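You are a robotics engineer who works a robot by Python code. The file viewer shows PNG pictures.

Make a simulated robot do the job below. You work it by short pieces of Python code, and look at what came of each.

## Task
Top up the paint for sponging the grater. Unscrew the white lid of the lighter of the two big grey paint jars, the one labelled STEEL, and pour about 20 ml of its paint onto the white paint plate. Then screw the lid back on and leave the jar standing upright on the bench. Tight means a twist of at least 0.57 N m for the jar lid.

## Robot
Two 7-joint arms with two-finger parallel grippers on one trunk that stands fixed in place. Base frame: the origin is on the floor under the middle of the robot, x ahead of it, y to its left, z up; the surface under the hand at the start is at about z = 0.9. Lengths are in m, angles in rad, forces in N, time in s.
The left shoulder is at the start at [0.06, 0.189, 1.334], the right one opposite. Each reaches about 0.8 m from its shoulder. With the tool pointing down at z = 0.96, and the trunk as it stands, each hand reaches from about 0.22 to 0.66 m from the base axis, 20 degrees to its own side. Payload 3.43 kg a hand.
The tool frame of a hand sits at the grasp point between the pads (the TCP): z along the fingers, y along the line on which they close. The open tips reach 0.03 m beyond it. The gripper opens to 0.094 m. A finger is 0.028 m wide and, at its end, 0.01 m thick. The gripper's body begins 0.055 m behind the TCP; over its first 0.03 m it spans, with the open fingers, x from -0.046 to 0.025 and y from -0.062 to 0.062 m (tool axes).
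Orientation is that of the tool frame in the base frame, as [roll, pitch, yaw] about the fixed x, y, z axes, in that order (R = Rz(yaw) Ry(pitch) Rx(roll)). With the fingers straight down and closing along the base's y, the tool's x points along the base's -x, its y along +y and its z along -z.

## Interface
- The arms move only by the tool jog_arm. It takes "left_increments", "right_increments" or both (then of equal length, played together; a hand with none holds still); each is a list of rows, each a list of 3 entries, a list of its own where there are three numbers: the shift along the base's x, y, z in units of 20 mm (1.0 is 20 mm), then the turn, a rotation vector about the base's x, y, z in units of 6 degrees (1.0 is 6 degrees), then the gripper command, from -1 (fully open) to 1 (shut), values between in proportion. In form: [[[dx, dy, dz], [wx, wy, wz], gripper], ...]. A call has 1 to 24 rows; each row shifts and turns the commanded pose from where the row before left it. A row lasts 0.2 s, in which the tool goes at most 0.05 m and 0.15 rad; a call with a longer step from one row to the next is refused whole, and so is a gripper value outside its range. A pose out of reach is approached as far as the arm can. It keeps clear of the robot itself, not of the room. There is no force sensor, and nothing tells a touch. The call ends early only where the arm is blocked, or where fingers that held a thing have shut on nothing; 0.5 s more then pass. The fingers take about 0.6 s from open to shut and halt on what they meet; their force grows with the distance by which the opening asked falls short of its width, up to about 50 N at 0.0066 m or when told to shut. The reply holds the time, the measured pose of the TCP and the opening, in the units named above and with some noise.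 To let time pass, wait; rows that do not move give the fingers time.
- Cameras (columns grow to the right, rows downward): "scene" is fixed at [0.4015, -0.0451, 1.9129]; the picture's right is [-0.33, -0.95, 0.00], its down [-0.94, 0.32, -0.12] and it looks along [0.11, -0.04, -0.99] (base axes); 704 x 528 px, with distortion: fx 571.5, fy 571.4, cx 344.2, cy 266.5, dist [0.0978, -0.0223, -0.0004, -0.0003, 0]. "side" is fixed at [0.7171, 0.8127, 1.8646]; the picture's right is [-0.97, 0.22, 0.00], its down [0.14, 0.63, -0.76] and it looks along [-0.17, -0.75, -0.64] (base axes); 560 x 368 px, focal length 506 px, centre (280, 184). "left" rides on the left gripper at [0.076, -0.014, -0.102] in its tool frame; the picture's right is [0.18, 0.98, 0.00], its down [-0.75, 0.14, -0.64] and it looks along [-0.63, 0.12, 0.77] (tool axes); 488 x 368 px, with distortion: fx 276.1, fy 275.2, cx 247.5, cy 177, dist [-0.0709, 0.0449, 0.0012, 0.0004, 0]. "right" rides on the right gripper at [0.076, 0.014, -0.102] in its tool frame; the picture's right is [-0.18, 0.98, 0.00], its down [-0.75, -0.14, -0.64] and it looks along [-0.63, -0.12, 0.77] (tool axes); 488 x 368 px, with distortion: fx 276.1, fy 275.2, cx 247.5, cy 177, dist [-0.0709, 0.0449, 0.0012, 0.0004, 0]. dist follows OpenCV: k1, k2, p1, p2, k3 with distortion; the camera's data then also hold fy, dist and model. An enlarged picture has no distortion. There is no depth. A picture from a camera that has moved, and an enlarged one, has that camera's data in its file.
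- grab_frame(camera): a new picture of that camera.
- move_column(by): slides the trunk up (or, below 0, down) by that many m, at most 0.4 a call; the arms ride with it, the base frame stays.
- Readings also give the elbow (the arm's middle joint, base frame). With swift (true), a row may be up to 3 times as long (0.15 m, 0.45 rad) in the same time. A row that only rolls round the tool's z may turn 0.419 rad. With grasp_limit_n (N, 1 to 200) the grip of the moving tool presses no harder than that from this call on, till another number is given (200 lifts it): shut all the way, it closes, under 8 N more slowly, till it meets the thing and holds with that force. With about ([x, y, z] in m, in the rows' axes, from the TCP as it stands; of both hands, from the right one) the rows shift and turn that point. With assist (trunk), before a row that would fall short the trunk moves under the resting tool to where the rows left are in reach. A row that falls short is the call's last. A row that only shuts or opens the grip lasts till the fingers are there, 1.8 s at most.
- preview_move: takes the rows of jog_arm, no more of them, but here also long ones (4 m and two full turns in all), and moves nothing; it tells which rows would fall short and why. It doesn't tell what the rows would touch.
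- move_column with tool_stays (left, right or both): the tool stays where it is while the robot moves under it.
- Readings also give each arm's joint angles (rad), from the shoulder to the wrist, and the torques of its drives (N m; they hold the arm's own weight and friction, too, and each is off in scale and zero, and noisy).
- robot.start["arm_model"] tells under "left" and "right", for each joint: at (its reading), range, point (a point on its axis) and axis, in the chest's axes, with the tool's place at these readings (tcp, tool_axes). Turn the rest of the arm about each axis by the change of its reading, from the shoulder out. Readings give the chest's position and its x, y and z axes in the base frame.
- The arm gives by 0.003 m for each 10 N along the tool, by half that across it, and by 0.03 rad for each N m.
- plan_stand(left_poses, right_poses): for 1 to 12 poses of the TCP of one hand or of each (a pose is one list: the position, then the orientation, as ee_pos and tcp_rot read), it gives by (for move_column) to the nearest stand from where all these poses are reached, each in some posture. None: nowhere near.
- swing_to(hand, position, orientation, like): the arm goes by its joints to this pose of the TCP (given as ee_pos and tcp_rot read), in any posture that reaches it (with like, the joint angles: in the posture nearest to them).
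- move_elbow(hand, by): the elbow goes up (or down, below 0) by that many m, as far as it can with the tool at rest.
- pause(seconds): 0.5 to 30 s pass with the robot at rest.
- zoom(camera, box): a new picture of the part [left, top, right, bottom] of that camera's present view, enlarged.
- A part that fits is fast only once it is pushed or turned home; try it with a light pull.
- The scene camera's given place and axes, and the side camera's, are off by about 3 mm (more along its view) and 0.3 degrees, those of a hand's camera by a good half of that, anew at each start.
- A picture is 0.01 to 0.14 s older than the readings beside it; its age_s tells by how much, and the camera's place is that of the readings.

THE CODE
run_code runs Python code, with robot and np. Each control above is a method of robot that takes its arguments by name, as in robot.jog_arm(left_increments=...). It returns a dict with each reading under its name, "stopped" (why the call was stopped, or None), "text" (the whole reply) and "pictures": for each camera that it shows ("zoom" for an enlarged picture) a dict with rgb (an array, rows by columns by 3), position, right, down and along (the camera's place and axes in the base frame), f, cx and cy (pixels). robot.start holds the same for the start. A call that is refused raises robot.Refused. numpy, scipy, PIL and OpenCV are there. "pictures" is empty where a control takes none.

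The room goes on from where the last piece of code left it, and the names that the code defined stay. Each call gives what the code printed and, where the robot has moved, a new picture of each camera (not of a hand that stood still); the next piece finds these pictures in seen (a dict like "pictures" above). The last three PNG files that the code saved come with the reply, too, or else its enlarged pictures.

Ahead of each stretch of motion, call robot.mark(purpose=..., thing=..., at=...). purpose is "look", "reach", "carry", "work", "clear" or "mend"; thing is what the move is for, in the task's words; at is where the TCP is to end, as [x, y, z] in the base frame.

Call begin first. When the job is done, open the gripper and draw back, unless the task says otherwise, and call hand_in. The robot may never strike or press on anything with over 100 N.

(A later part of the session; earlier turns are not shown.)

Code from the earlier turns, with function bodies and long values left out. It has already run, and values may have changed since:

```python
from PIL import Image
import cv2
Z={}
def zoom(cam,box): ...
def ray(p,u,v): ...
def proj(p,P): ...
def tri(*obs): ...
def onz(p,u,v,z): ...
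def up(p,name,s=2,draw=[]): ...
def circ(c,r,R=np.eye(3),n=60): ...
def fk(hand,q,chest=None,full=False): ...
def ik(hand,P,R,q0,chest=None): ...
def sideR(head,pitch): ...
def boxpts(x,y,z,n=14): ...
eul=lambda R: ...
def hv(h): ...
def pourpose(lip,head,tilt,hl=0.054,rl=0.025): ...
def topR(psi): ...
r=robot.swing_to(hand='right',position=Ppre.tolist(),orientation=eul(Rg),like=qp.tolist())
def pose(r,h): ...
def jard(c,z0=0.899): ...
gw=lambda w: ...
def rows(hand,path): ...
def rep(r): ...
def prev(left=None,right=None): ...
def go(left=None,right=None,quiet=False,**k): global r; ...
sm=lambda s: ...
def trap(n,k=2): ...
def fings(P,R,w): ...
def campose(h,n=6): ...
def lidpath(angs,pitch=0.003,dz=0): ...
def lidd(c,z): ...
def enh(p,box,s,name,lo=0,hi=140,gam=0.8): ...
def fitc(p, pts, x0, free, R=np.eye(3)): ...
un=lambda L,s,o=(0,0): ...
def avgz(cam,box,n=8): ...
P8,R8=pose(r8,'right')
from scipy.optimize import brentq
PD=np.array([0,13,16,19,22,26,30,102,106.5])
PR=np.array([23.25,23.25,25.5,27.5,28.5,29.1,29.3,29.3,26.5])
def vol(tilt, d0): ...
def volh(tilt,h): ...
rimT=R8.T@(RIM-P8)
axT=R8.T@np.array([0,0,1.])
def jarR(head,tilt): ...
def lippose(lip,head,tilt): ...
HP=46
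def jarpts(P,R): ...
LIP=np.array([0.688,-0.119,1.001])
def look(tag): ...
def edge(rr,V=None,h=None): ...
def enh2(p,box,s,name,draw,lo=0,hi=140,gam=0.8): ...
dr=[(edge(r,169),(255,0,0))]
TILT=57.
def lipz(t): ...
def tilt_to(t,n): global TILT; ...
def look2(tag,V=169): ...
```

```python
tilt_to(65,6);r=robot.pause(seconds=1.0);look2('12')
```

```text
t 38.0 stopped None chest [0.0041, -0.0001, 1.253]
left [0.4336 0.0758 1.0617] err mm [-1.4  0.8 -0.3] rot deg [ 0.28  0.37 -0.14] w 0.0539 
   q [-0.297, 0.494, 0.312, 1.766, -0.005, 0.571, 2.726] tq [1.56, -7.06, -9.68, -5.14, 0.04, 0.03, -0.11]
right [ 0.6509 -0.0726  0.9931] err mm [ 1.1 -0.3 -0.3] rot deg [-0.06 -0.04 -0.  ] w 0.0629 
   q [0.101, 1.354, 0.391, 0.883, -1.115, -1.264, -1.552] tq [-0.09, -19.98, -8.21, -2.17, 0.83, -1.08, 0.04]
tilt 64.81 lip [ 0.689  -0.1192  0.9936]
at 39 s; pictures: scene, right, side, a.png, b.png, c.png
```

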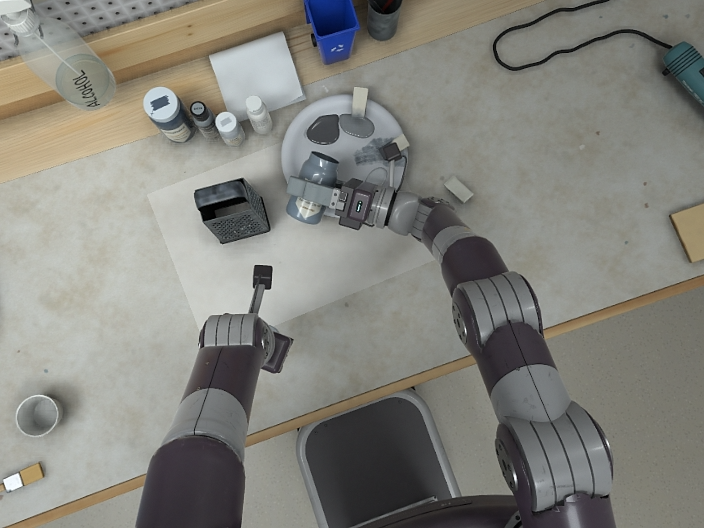

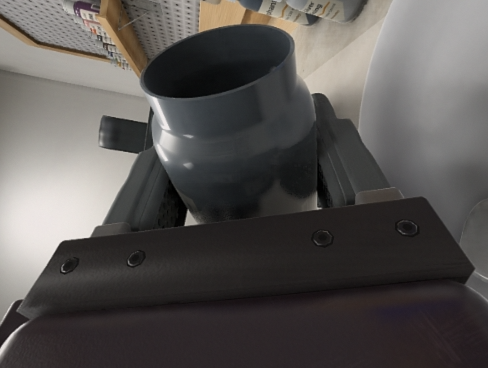

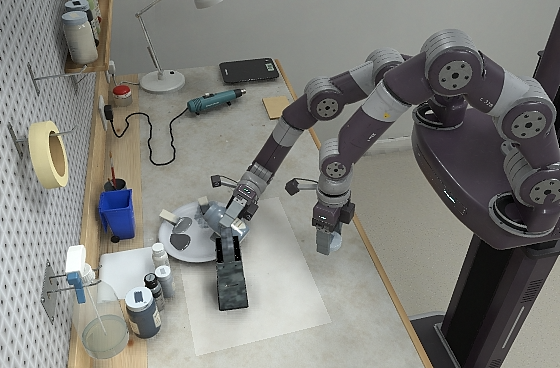

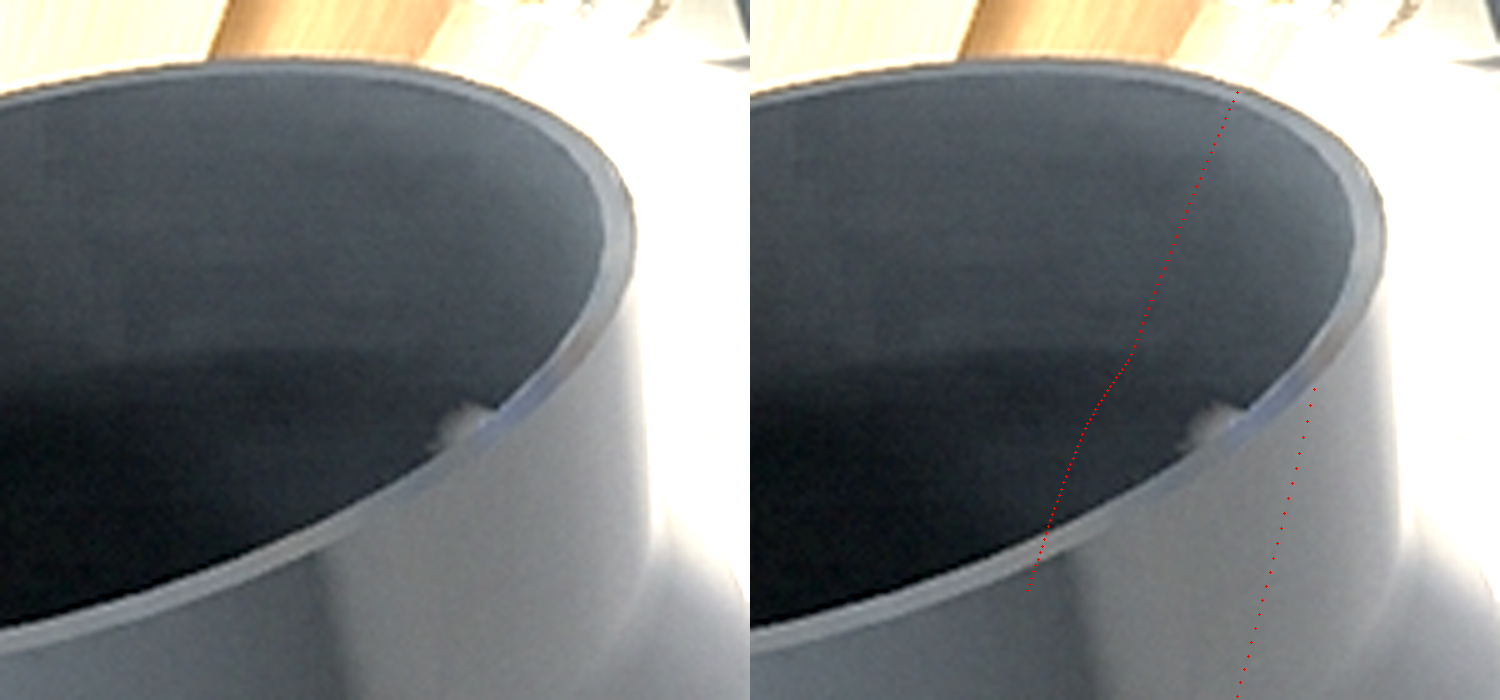

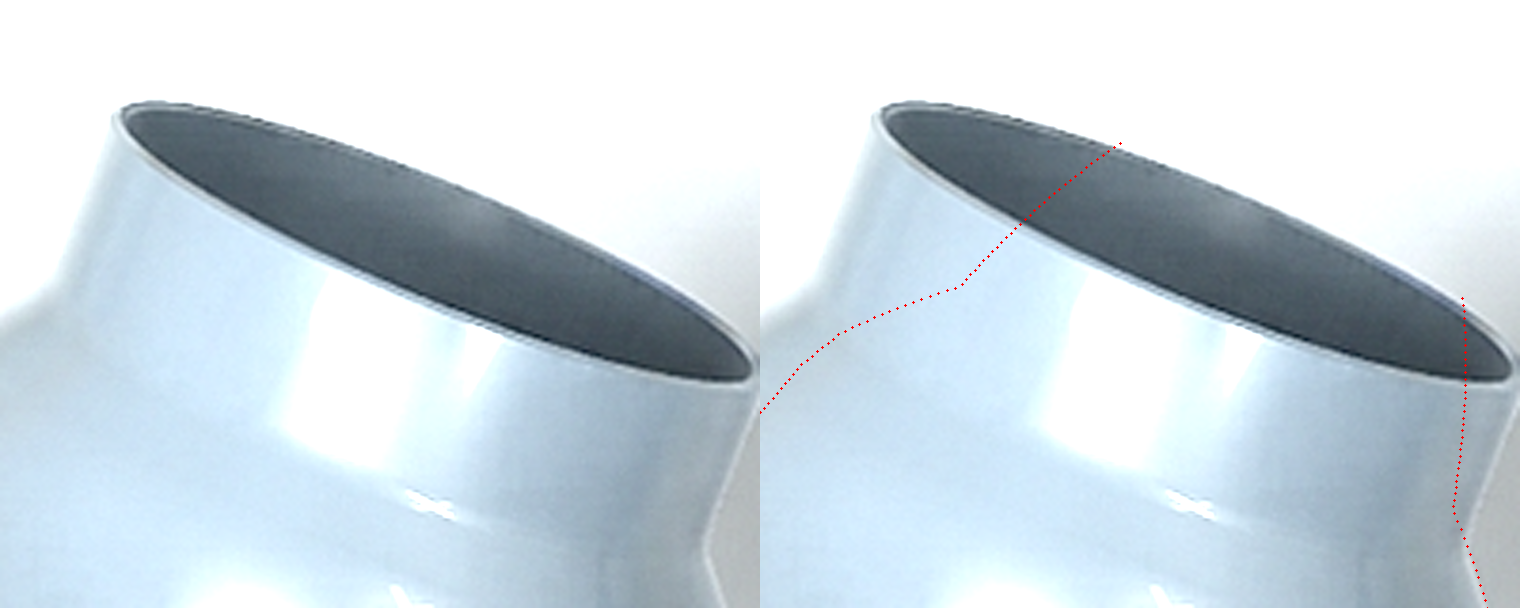

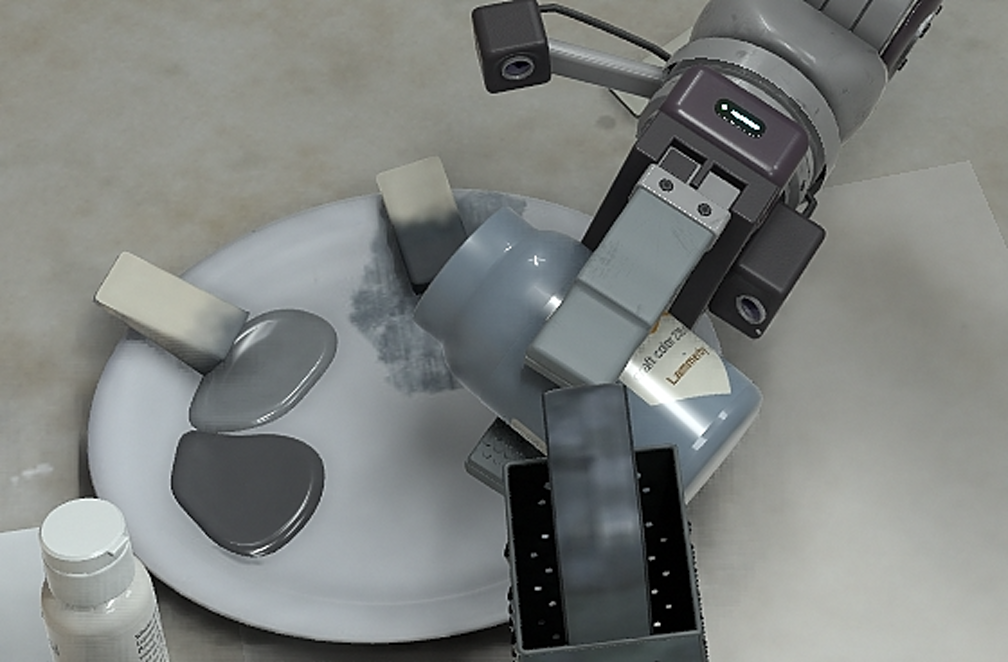

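```python
z=robot.zoom(camera='right',box=[80,0,380,230])['pictures']['zoom'];Z['r12b']=z
print(np.abs(z['rgb'][60:140,280:340].astype(float)-Z['r12']['rgb'][60:140,280:340]).mean())
tilt_to(69,6);r=robot.pause(seconds=1.0);look2('13')
im=np.hstack([Z[k]['rgb'][30:170,240:390] for k in ('r12b','r13')]);enh({'rgb':im},[0,0,300,140],5,'a.png',10,130)
```

```text
1.1185416666666668
t 40.3 stopped None chest [0.0041, -0.0001, 1.253]
left [0.4335 0.0758 1.0617] err mm [-1.5  0.8 -0.3] rot deg [ 0.28  0.37 -0.14] w 0.0539 
   q [-0.297, 0.494, 0.312, 1.768, -0.005, 0.571, 2.726] tq [1.19, -7.17, -9.67, -4.44, 0.07, -0.01, -0.11]
right [ 0.6507 -0.0726  0.9935] err mm [ 0.8 -0.2 -0.4] rot deg [-0.11 -0.08 -0.1 ] w 0.0629 
   q [0.103, 1.367, 0.382, 0.881, -1.115, -1.276, -1.482] tq [0.23, -20.33, -8.85, -2.33, 0.68, -0.99, 0.02]
tilt 68.86 lip [ 0.6889 -0.1192  0.9899]
at 42 s; pictures: scene, right, side, b.png, c.png, a.png
```

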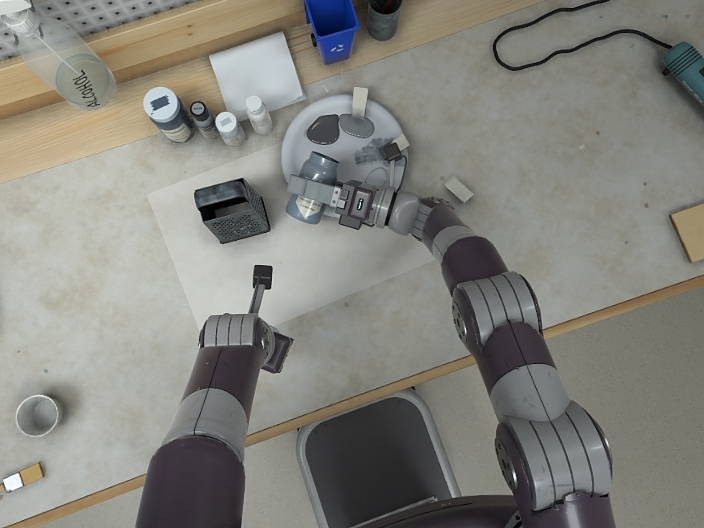

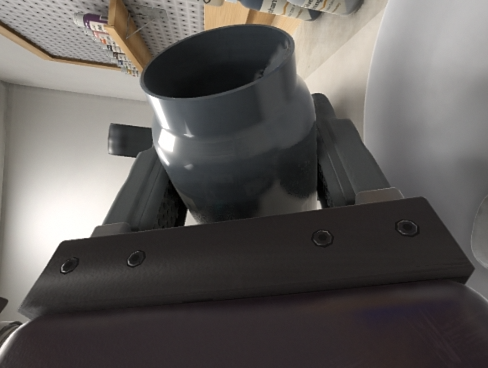

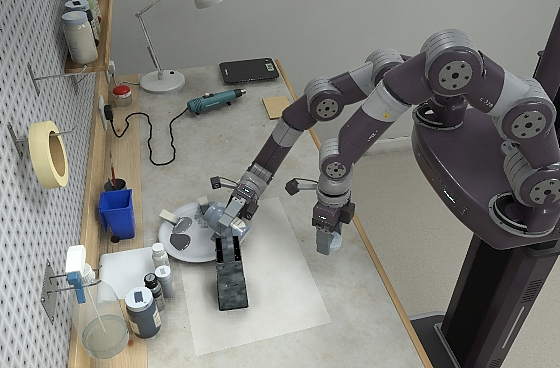

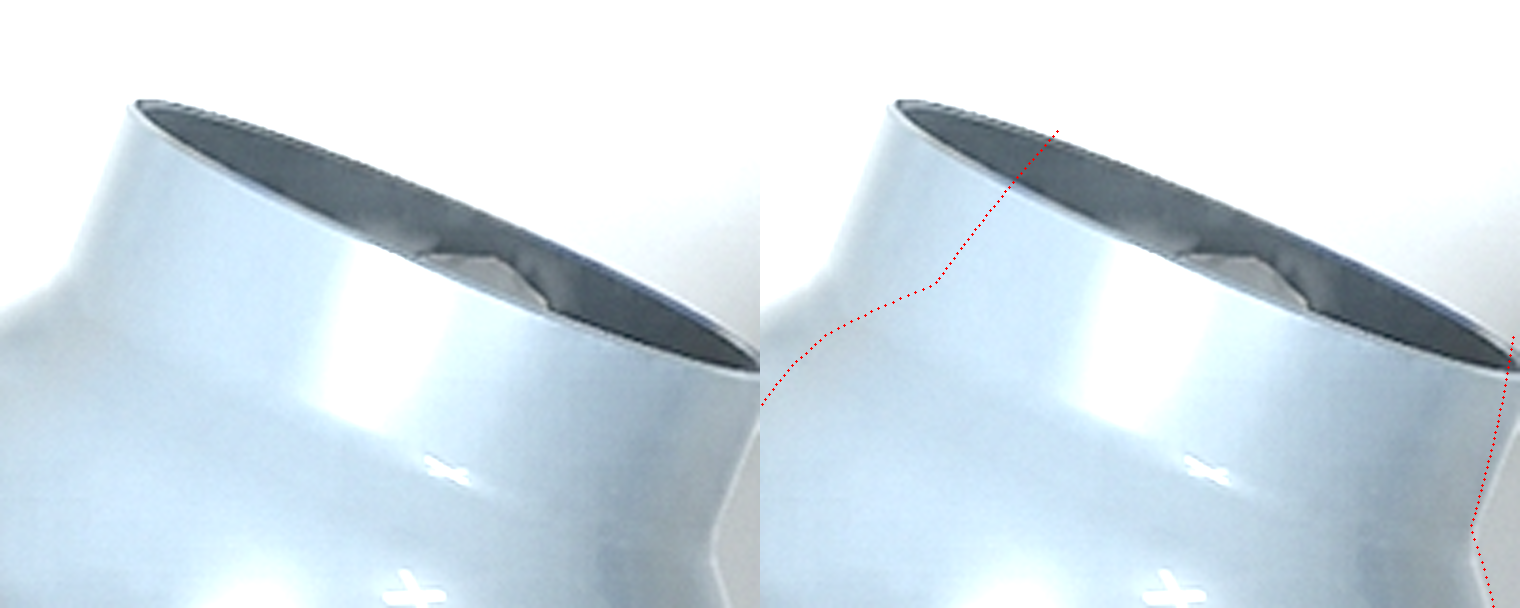

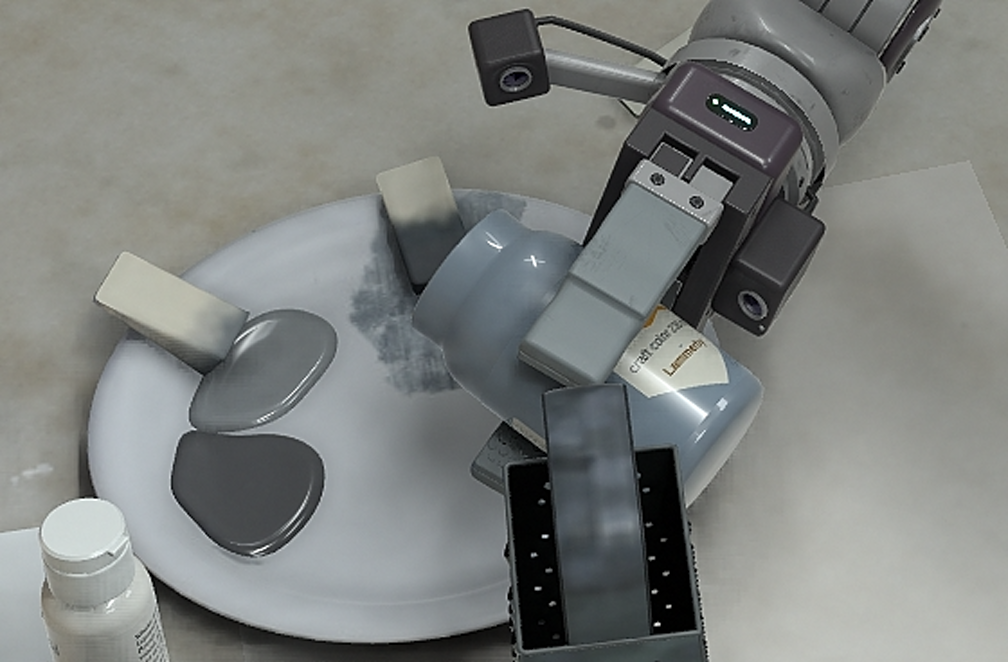

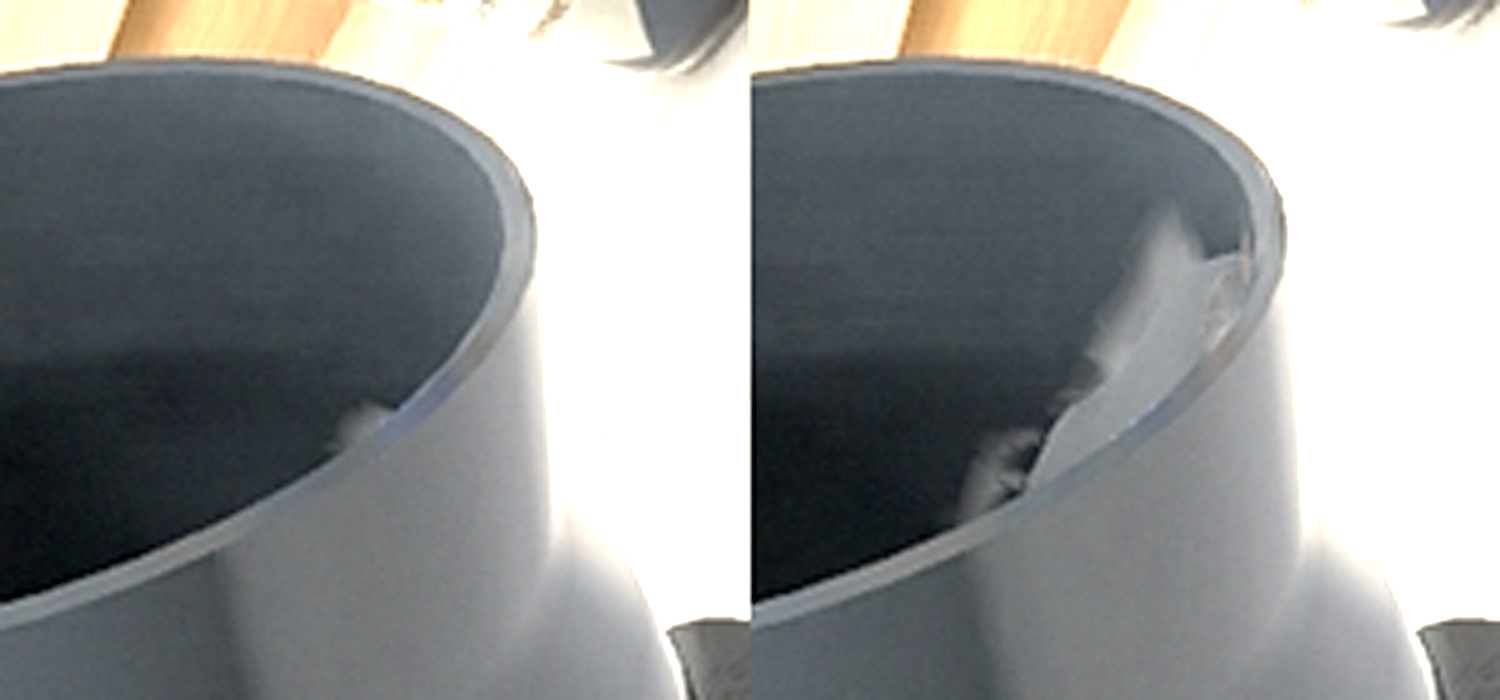

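```python
def edge2(rr,tilt,dtip):
    P,R=pose(rr,'right');a=R@axT;t=np.radians(tilt)
    e1=np.array([0,0,-1.])+a*a[2];e1/=np.linalg.norm(e1);e2=np.cross(a,e1);c=P+R@rimT
    d0=dtip+23.25*np.tan(t);out=[]
    for d in np.arange(0,30,0.4):
        rad=np.interp(d,PD,PR);u=(d0-d)/np.tan(t)
        if abs(u)<rad:
            for s in (1,-1): out.append(c+(-a*d+e1*u+e2*s*np.sqrt(rad**2-u*u))/1000)
    print(tilt,dtip,'V',round(vol(tilt,d0),1))
    return np.array(out)
# hand camera fixed in the tool frame as at picture r8
camT={k:(R8.T@(Z['r8'][k]-(P8 if k=='position' else 0))) for k in ('position','right','down','along')}
def fixcam(z,rr):
    P,R=pose(rr,'right');z=dict(z)
    for k in camT: z[k]=R@camT[k]+(P if k=='position' else 0)
    return z
zz=fixcam(robot.zoom(camera='right',box=[228,25,318,93])['pictures']['zoom'],r);Z['rz13']=zz
dr=[(edge2(r,68.9,2.5),(255,0,0)),(edge2(r,59.5,2.5),(0,255,0))]
enh2(zz,[90,30,390,340],2.6,'a.png',dr,10,130)
zs=robot.zoom(camera='scene',box=[270,125,386,212])['pictures']['zoom']
enh2(zs,[280,160,400,240],6.5,'b.png',[(P+[.0005,-.0012,0],c) for P,c in dr],10,130)
```

```text
68.9 2.5 V 118.3
59.5 2.5 V 168.4
at 43 s; pictures: a.png, b.png
```

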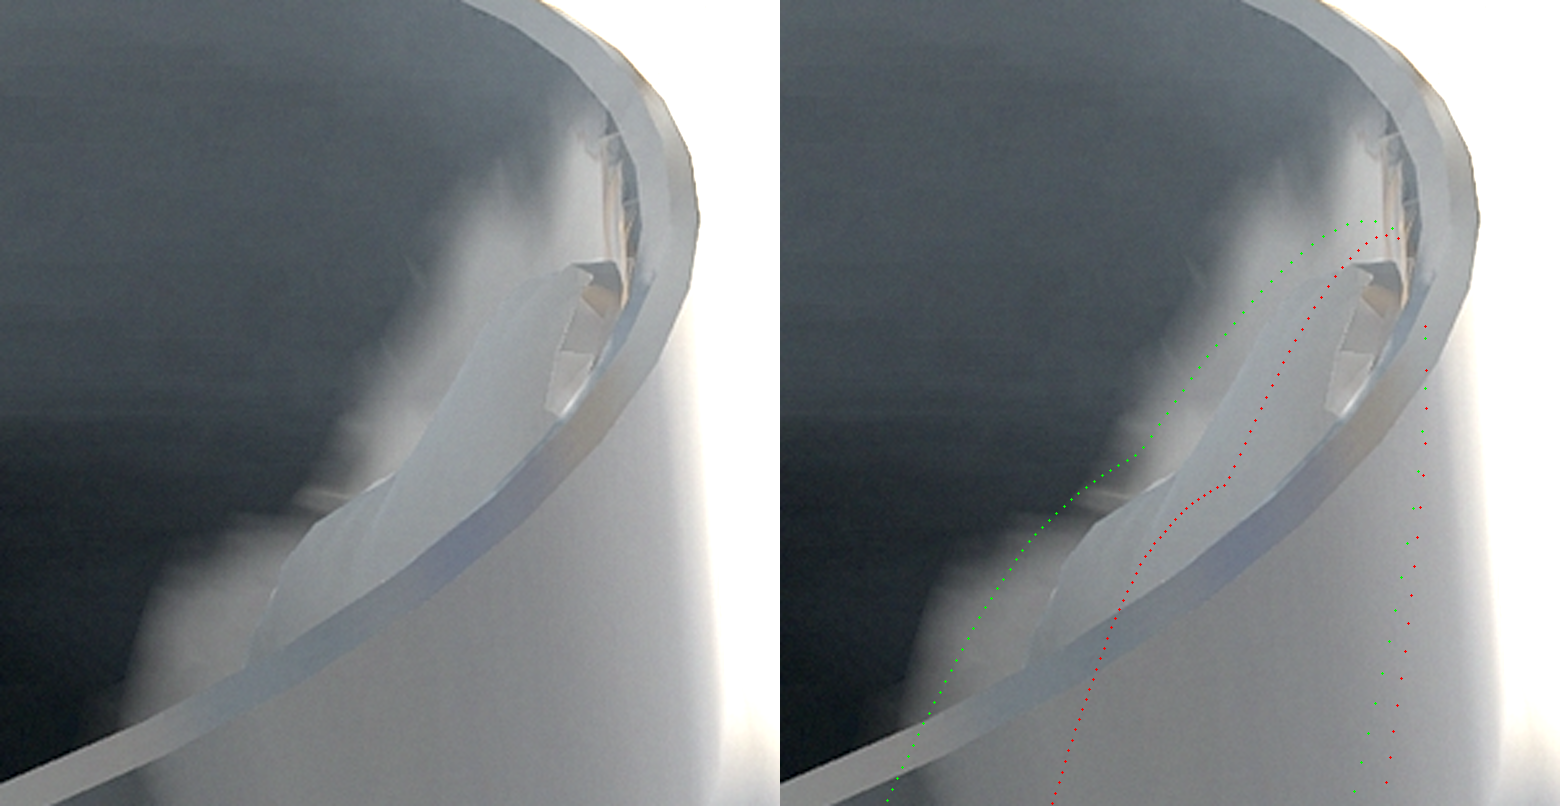

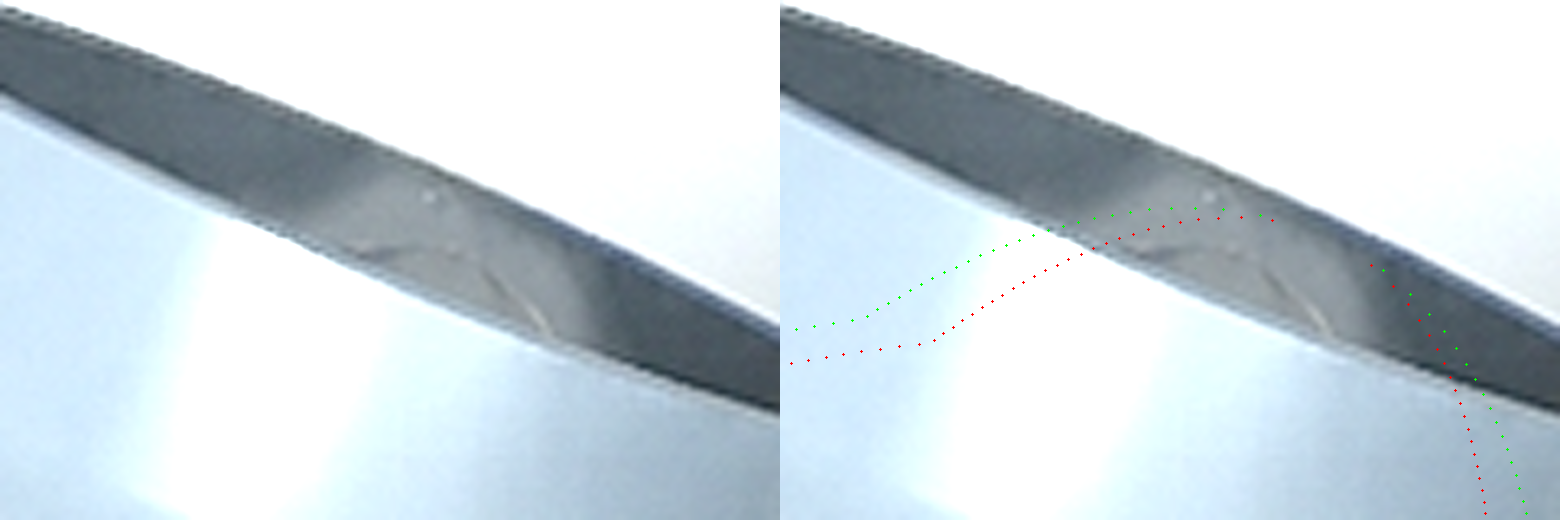

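```python
def wallpts(z,rr,pts,inset=0):
    P,R=pose(rr,'right');a=R@axT
    e1=np.array([0,0,-1.])+a*a[2];e1/=np.linalg.norm(e1);e2=np.cross(a,e1);c=P+R@rimT;lipz_=(c+e1*.02325)[2];out=[]
    for q in pts:
        o,d=ray(z,*q);ss=np.arange(.14,.06,-.00002);X=(o+ss[:,None]*d-c)*1000
        dep=-X@a;rad=np.hypot(X@e1,X@e2);i=np.argmax(rad<np.interp(dep,PD,PR)-inset)
        if i>0: out.append([dep[i],X[i]@e1,X[i]@e2,X[i][2]+(c[2]-lipz_)*1000])
    return np.array(out)
E13=un([(575,264),(530,278),(497,312),(465,368),(430,425),(395,474),(350,500),(316,522),(278,580),(252,650)],2.6,(90,30))
for ins in (0,.5,1,2): print(ins);print(wallpts(Z['rz13'],r,E13,ins).round(1).T)
```

```text
0
[[ 4.8  6.1  7.5  9.5 11.5 13.7 15.9 17.4 20.3 23.1]
 [22.4 21.5 20.8 19.9 18.9 17.9 16.7 15.7 14.3 13.2]
 [ 6.1  8.7 10.4 12.  13.5 15.6 19.2 21.3 24.  25.4]
 [-1.  -0.6 -0.4 -0.3 -0.1  0.   0.4  0.8  1.   1. ]]
0.5
[[ 4.1  5.6  7.1  9.1 11.1 12.9 15.3 16.9 19.9 22.8]
 [22.3 21.5 20.7 19.9 18.9 17.9 16.7 15.7 14.3 13.2]
 [ 4.5  7.5  9.4 11.1 12.7 14.1 17.9 20.2 23.2 24.8]
 [-0.6 -0.3 -0.2 -0.1  0.1  0.3  0.6  1.   1.1  1.1]]
1
[[ 3.2  5.   6.6  8.6 10.7 12.5 14.6 16.3 19.5 22.5]
 [22.1 21.4 20.6 19.8 18.9 17.9 16.6 15.7 14.3 13.2]
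 [ 2.4  6.2  8.3 10.1 11.8 13.3 16.5 19.1 22.5 24.2]
 [-0.1 -0.   0.1  0.1  0.2  0.5  0.9  1.2  1.3  1.2]]
2
[[ 3.4  5.4  7.6  9.8 11.7 13.1 15.1 18.7 21.8]
 [21.1 20.5 19.7 18.8 17.8 16.6 15.6 14.3 13.2]
 [ 2.6  5.7  7.9  9.9 11.6 13.3 16.6 20.8 22.8]
 [ 0.8  0.6  0.6  0.6  0.8  1.5  1.7  1.6  1.5]]
at 43 s; pictures: none, as the robot has not moved
```

```python
def look3(tag,show=True):
    Z['rz'+tag]=fixcam(robot.zoom(camera='right',box=[228,25,318,93])['pictures']['zoom'],r)
    Z['d'+tag]=robot.zoom(camera='side',box=[155,195,247,256])['pictures']['zoom']
    Z['sb'+tag]=robot.zoom(camera='scene',box=[270,125,386,212])['pictures']['zoom']
    Z['R'+tag]=r
    P,R=pose(r,'right');print('t',r['t'],'tilt',np.degrees(np.arccos((R@axT)[2])).round(2),'lip',P+R@(rimT+[0,.0245,0]))
    if show:
        enh(Z['rz'+tag],[0,0,488,372],2.5,'a.png',10,150);up(Z['d'+tag],'b.png',2);up(Z['sb'+tag],'c.png',1.5)
tilt_to(72.5,6);r=robot.pause(seconds=1.5);look3('14')
```

```text
t 44.3 stopped None chest [0.0041, -0.0001, 1.253]
left [0.4336 0.0758 1.0617] err mm [-1.4  0.8 -0.3] rot deg [ 0.28  0.37 -0.14] w 0.0539 
   q [-0.297, 0.494, 0.312, 1.766, -0.005, 0.571, 2.726] tq [1.41, -7.21, -10.18, -4.53, 0.0, 0.04, -0.14]
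right [ 0.6496 -0.0734  0.995 ] err mm [-0.5 -0.8  0.6] rot deg [-0.04 -0.02  0.03] w 0.0629 
   q [0.103, 1.372, 0.374, 0.881, -1.117, -1.283, -1.419] tq [-0.03, -19.6, -8.47, -2.53, 0.81, -1.01, 0.0]
t 45.8 tilt 72.34 lip [ 0.6875 -0.1198  0.9877]
at 46 s; pictures: scene, right, side, a.png, b.png, c.png
```

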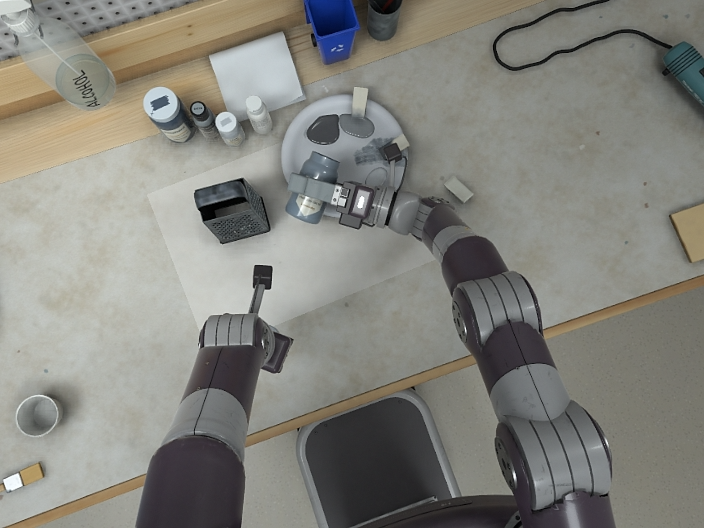

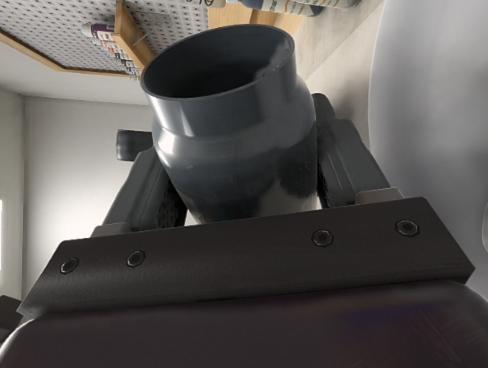

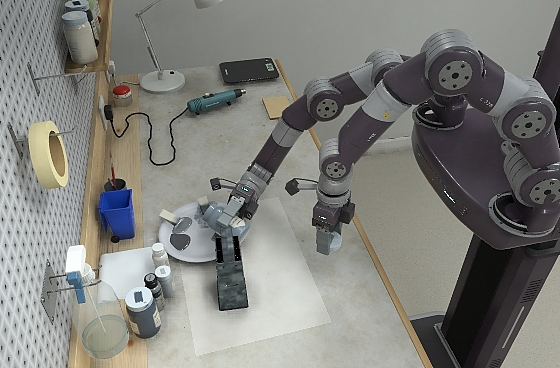

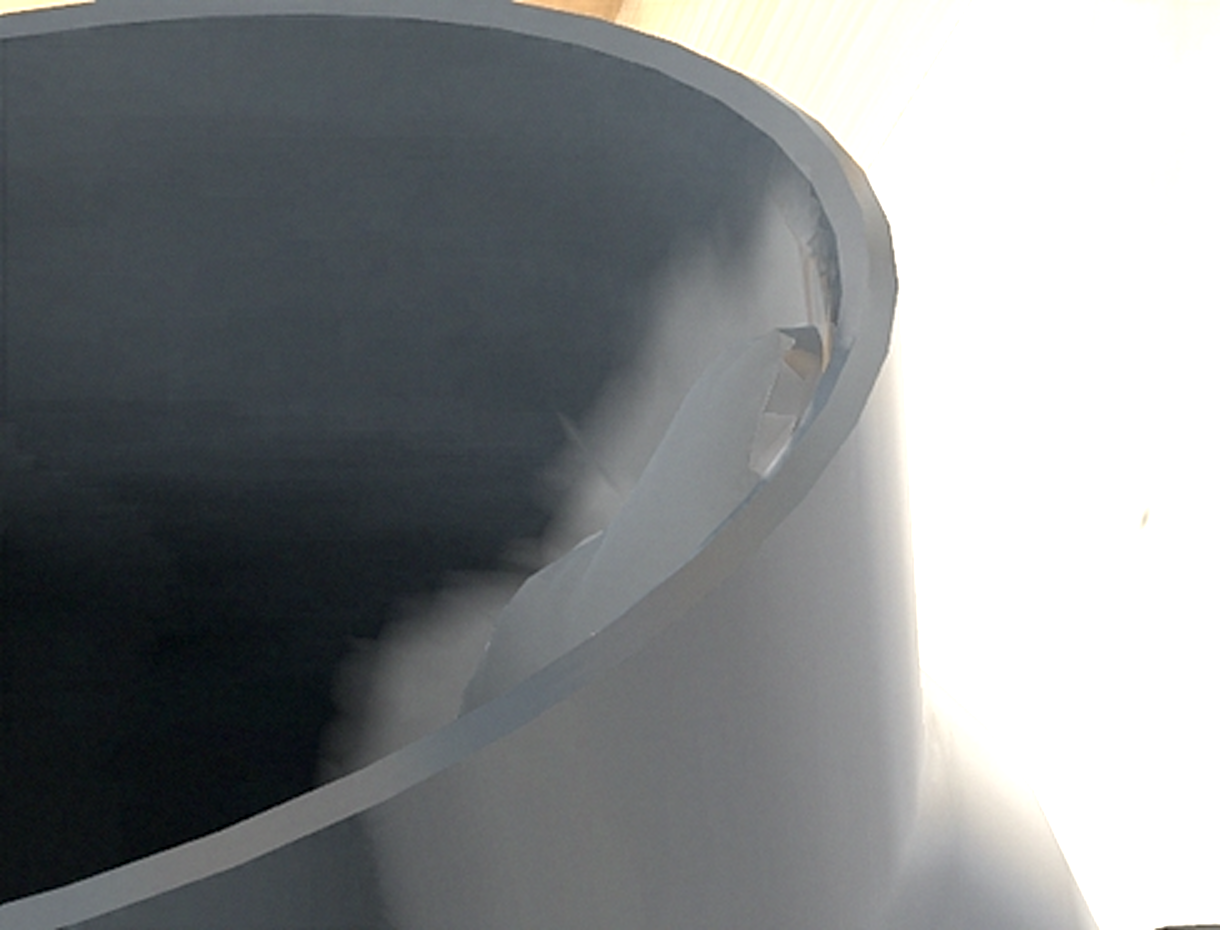

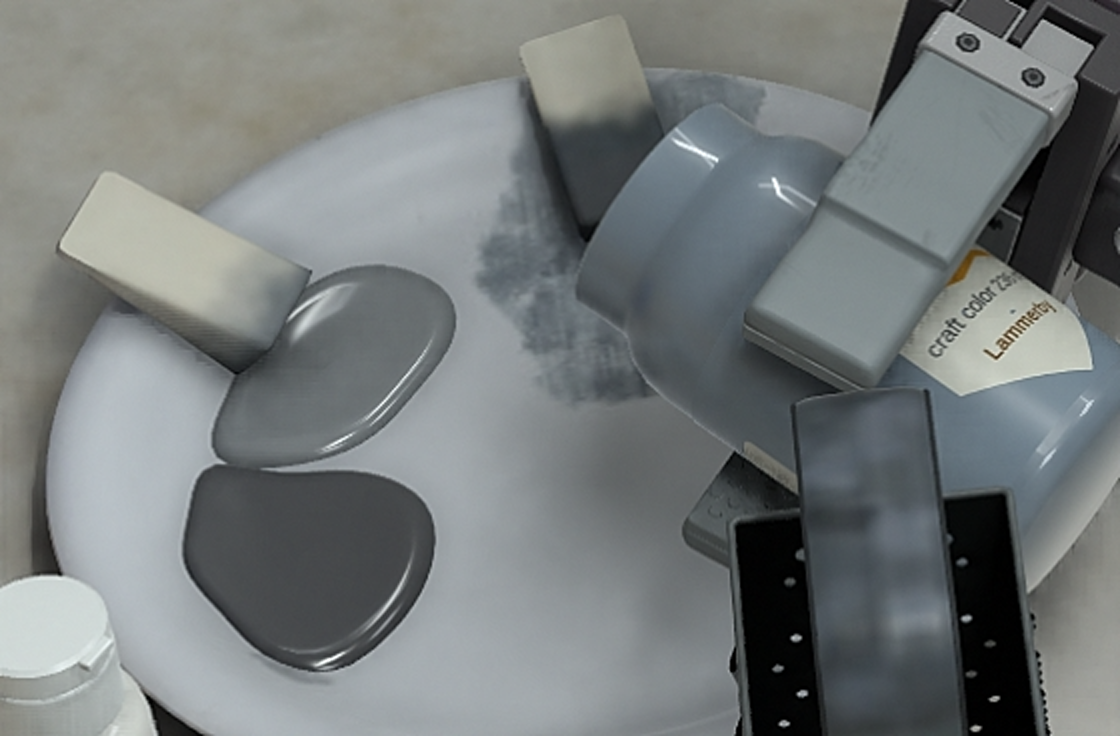

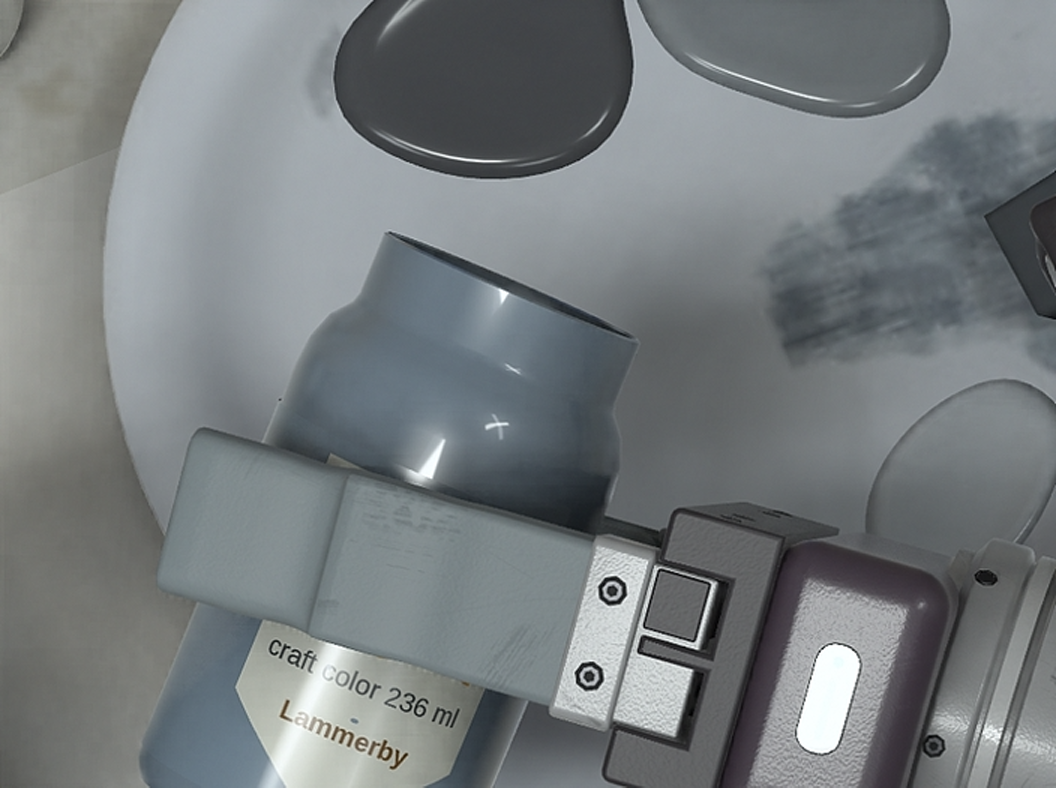

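```python
r=robot.pause(seconds=2.0);look3('15')
```

```text
t 47.8 tilt 72.34 lip [ 0.6875 -0.1198  0.9877]
at 48 s; pictures: scene, side, a.png, b.png, c.png
```

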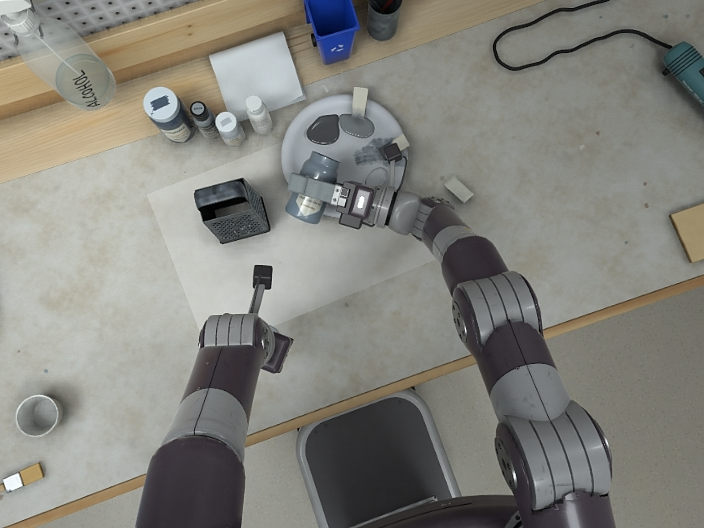

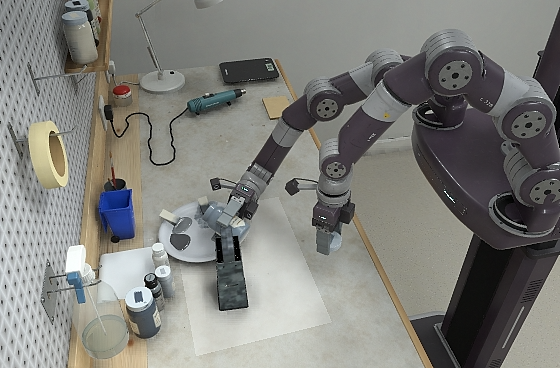

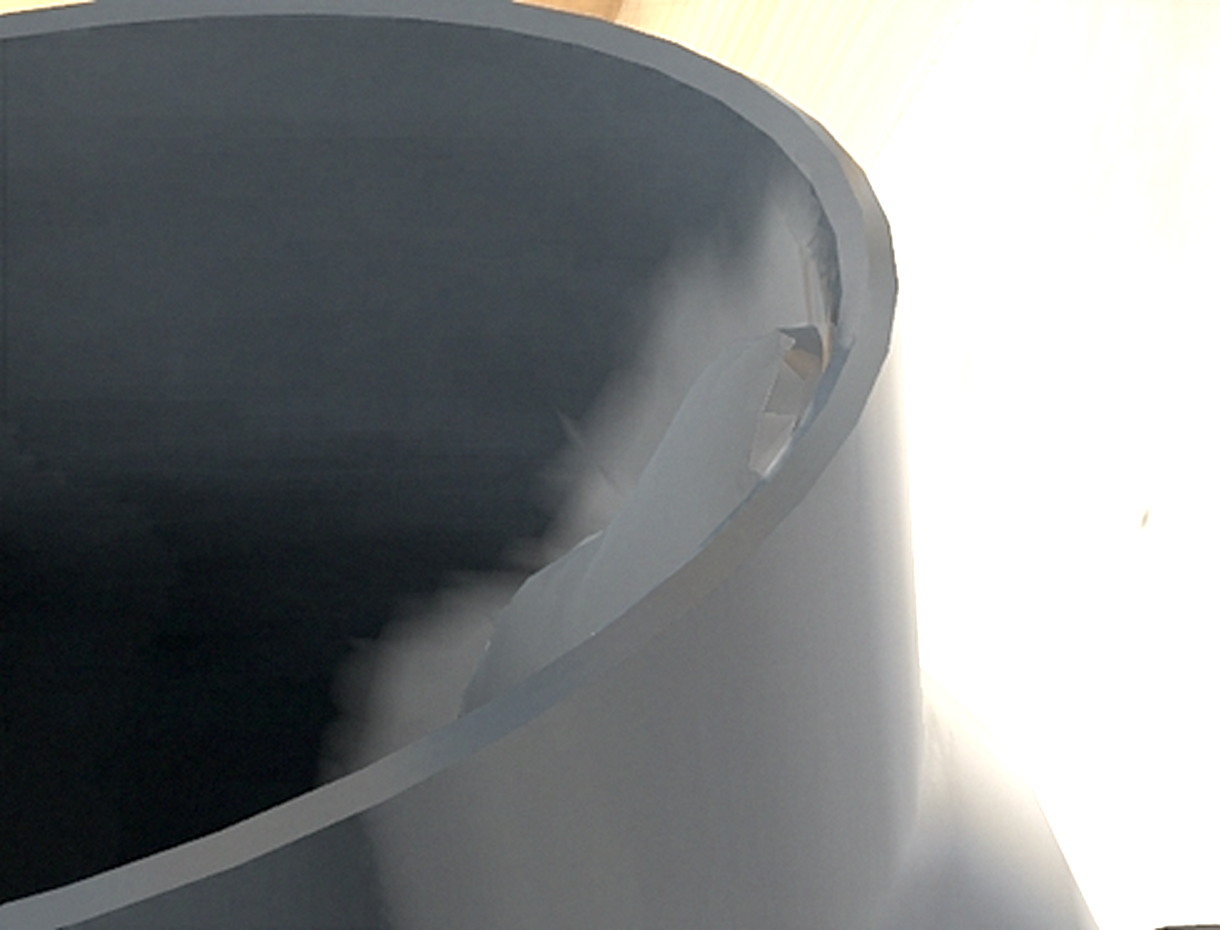

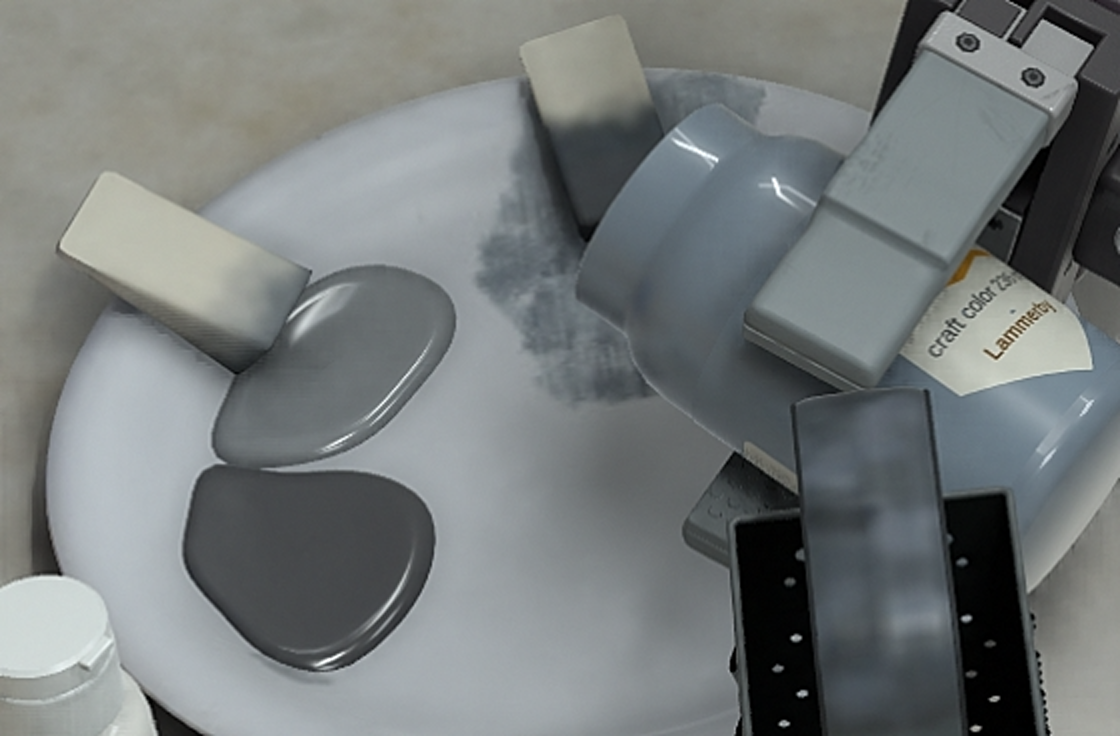

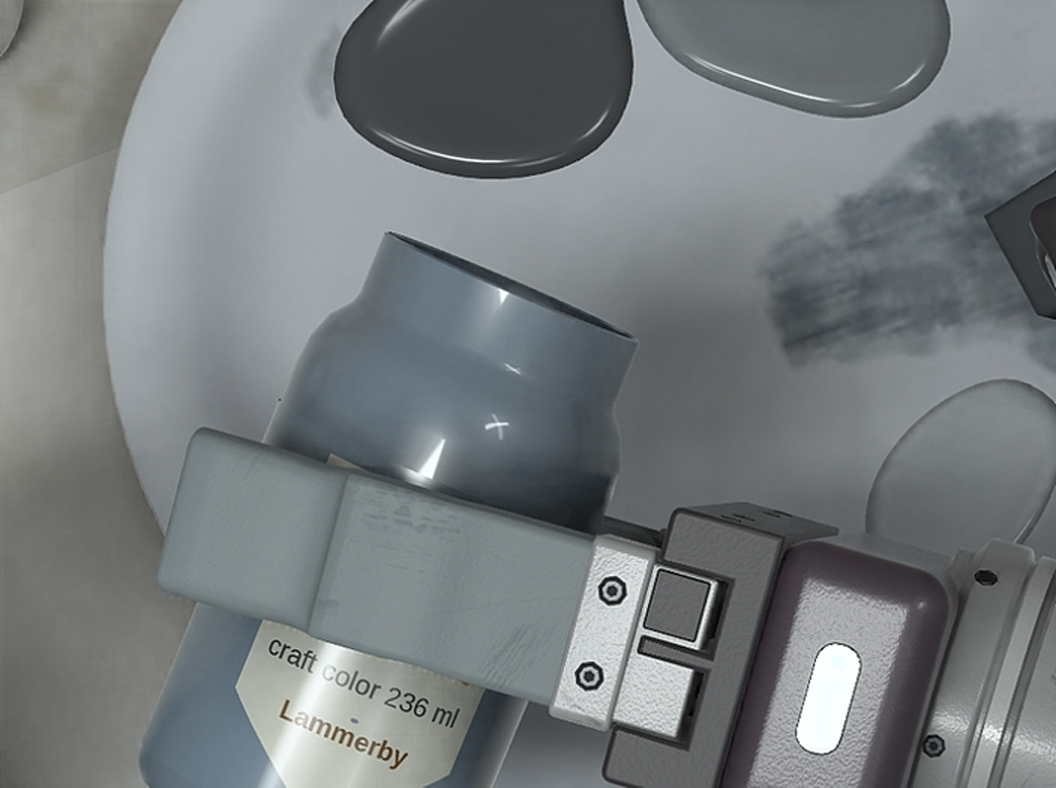

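```python
def gray(z): return cv2.GaussianBlur(z['rgb'].astype(np.float32).mean(2),(0,0),1)
ref=gray(Z['d15'])
def changed(z):
    g=gray(z);g*=ref[60:120,170:230].mean()/g[60:120,170:230].mean()
    return int((np.abs(g-ref)[205:330,240:335]>14).sum())
for k,t in enumerate((74.5,76,77.5,79)):
    ts=TILT+(t-TILT)*np.arange(1,5)/4
    go(None,[(*lippose(lipz(a),HP,a),1) for a in ts],quiet=True);TILT=t
    look3('16_%d'%k,show=False);c=changed(Z['d16_%d'%k]);c2=np.abs(gray(Z['rz16_%d'%k])-gray(Z['rz15']))[60:220,200:340].mean();print(t,c,c2)
    if c>30 or c2>6: break
tag='16_%d'%k
enh(Z['rz'+tag],[0,0,488,372],2.5,'a.png',10,150);up(Z['d'+tag],'b.png',2);up(Z['sb'+tag],'c.png',1.5)
```

```text
t 48.8 tilt 74.37 lip [ 0.6868 -0.1195  0.9852]
74.5 0 1.3282887
t 50.0 tilt 75.92 lip [ 0.6863 -0.1189  0.9844]
76 1194 21.998875
at 50 s; pictures: scene, right, side, a.png, b.png, c.png
```

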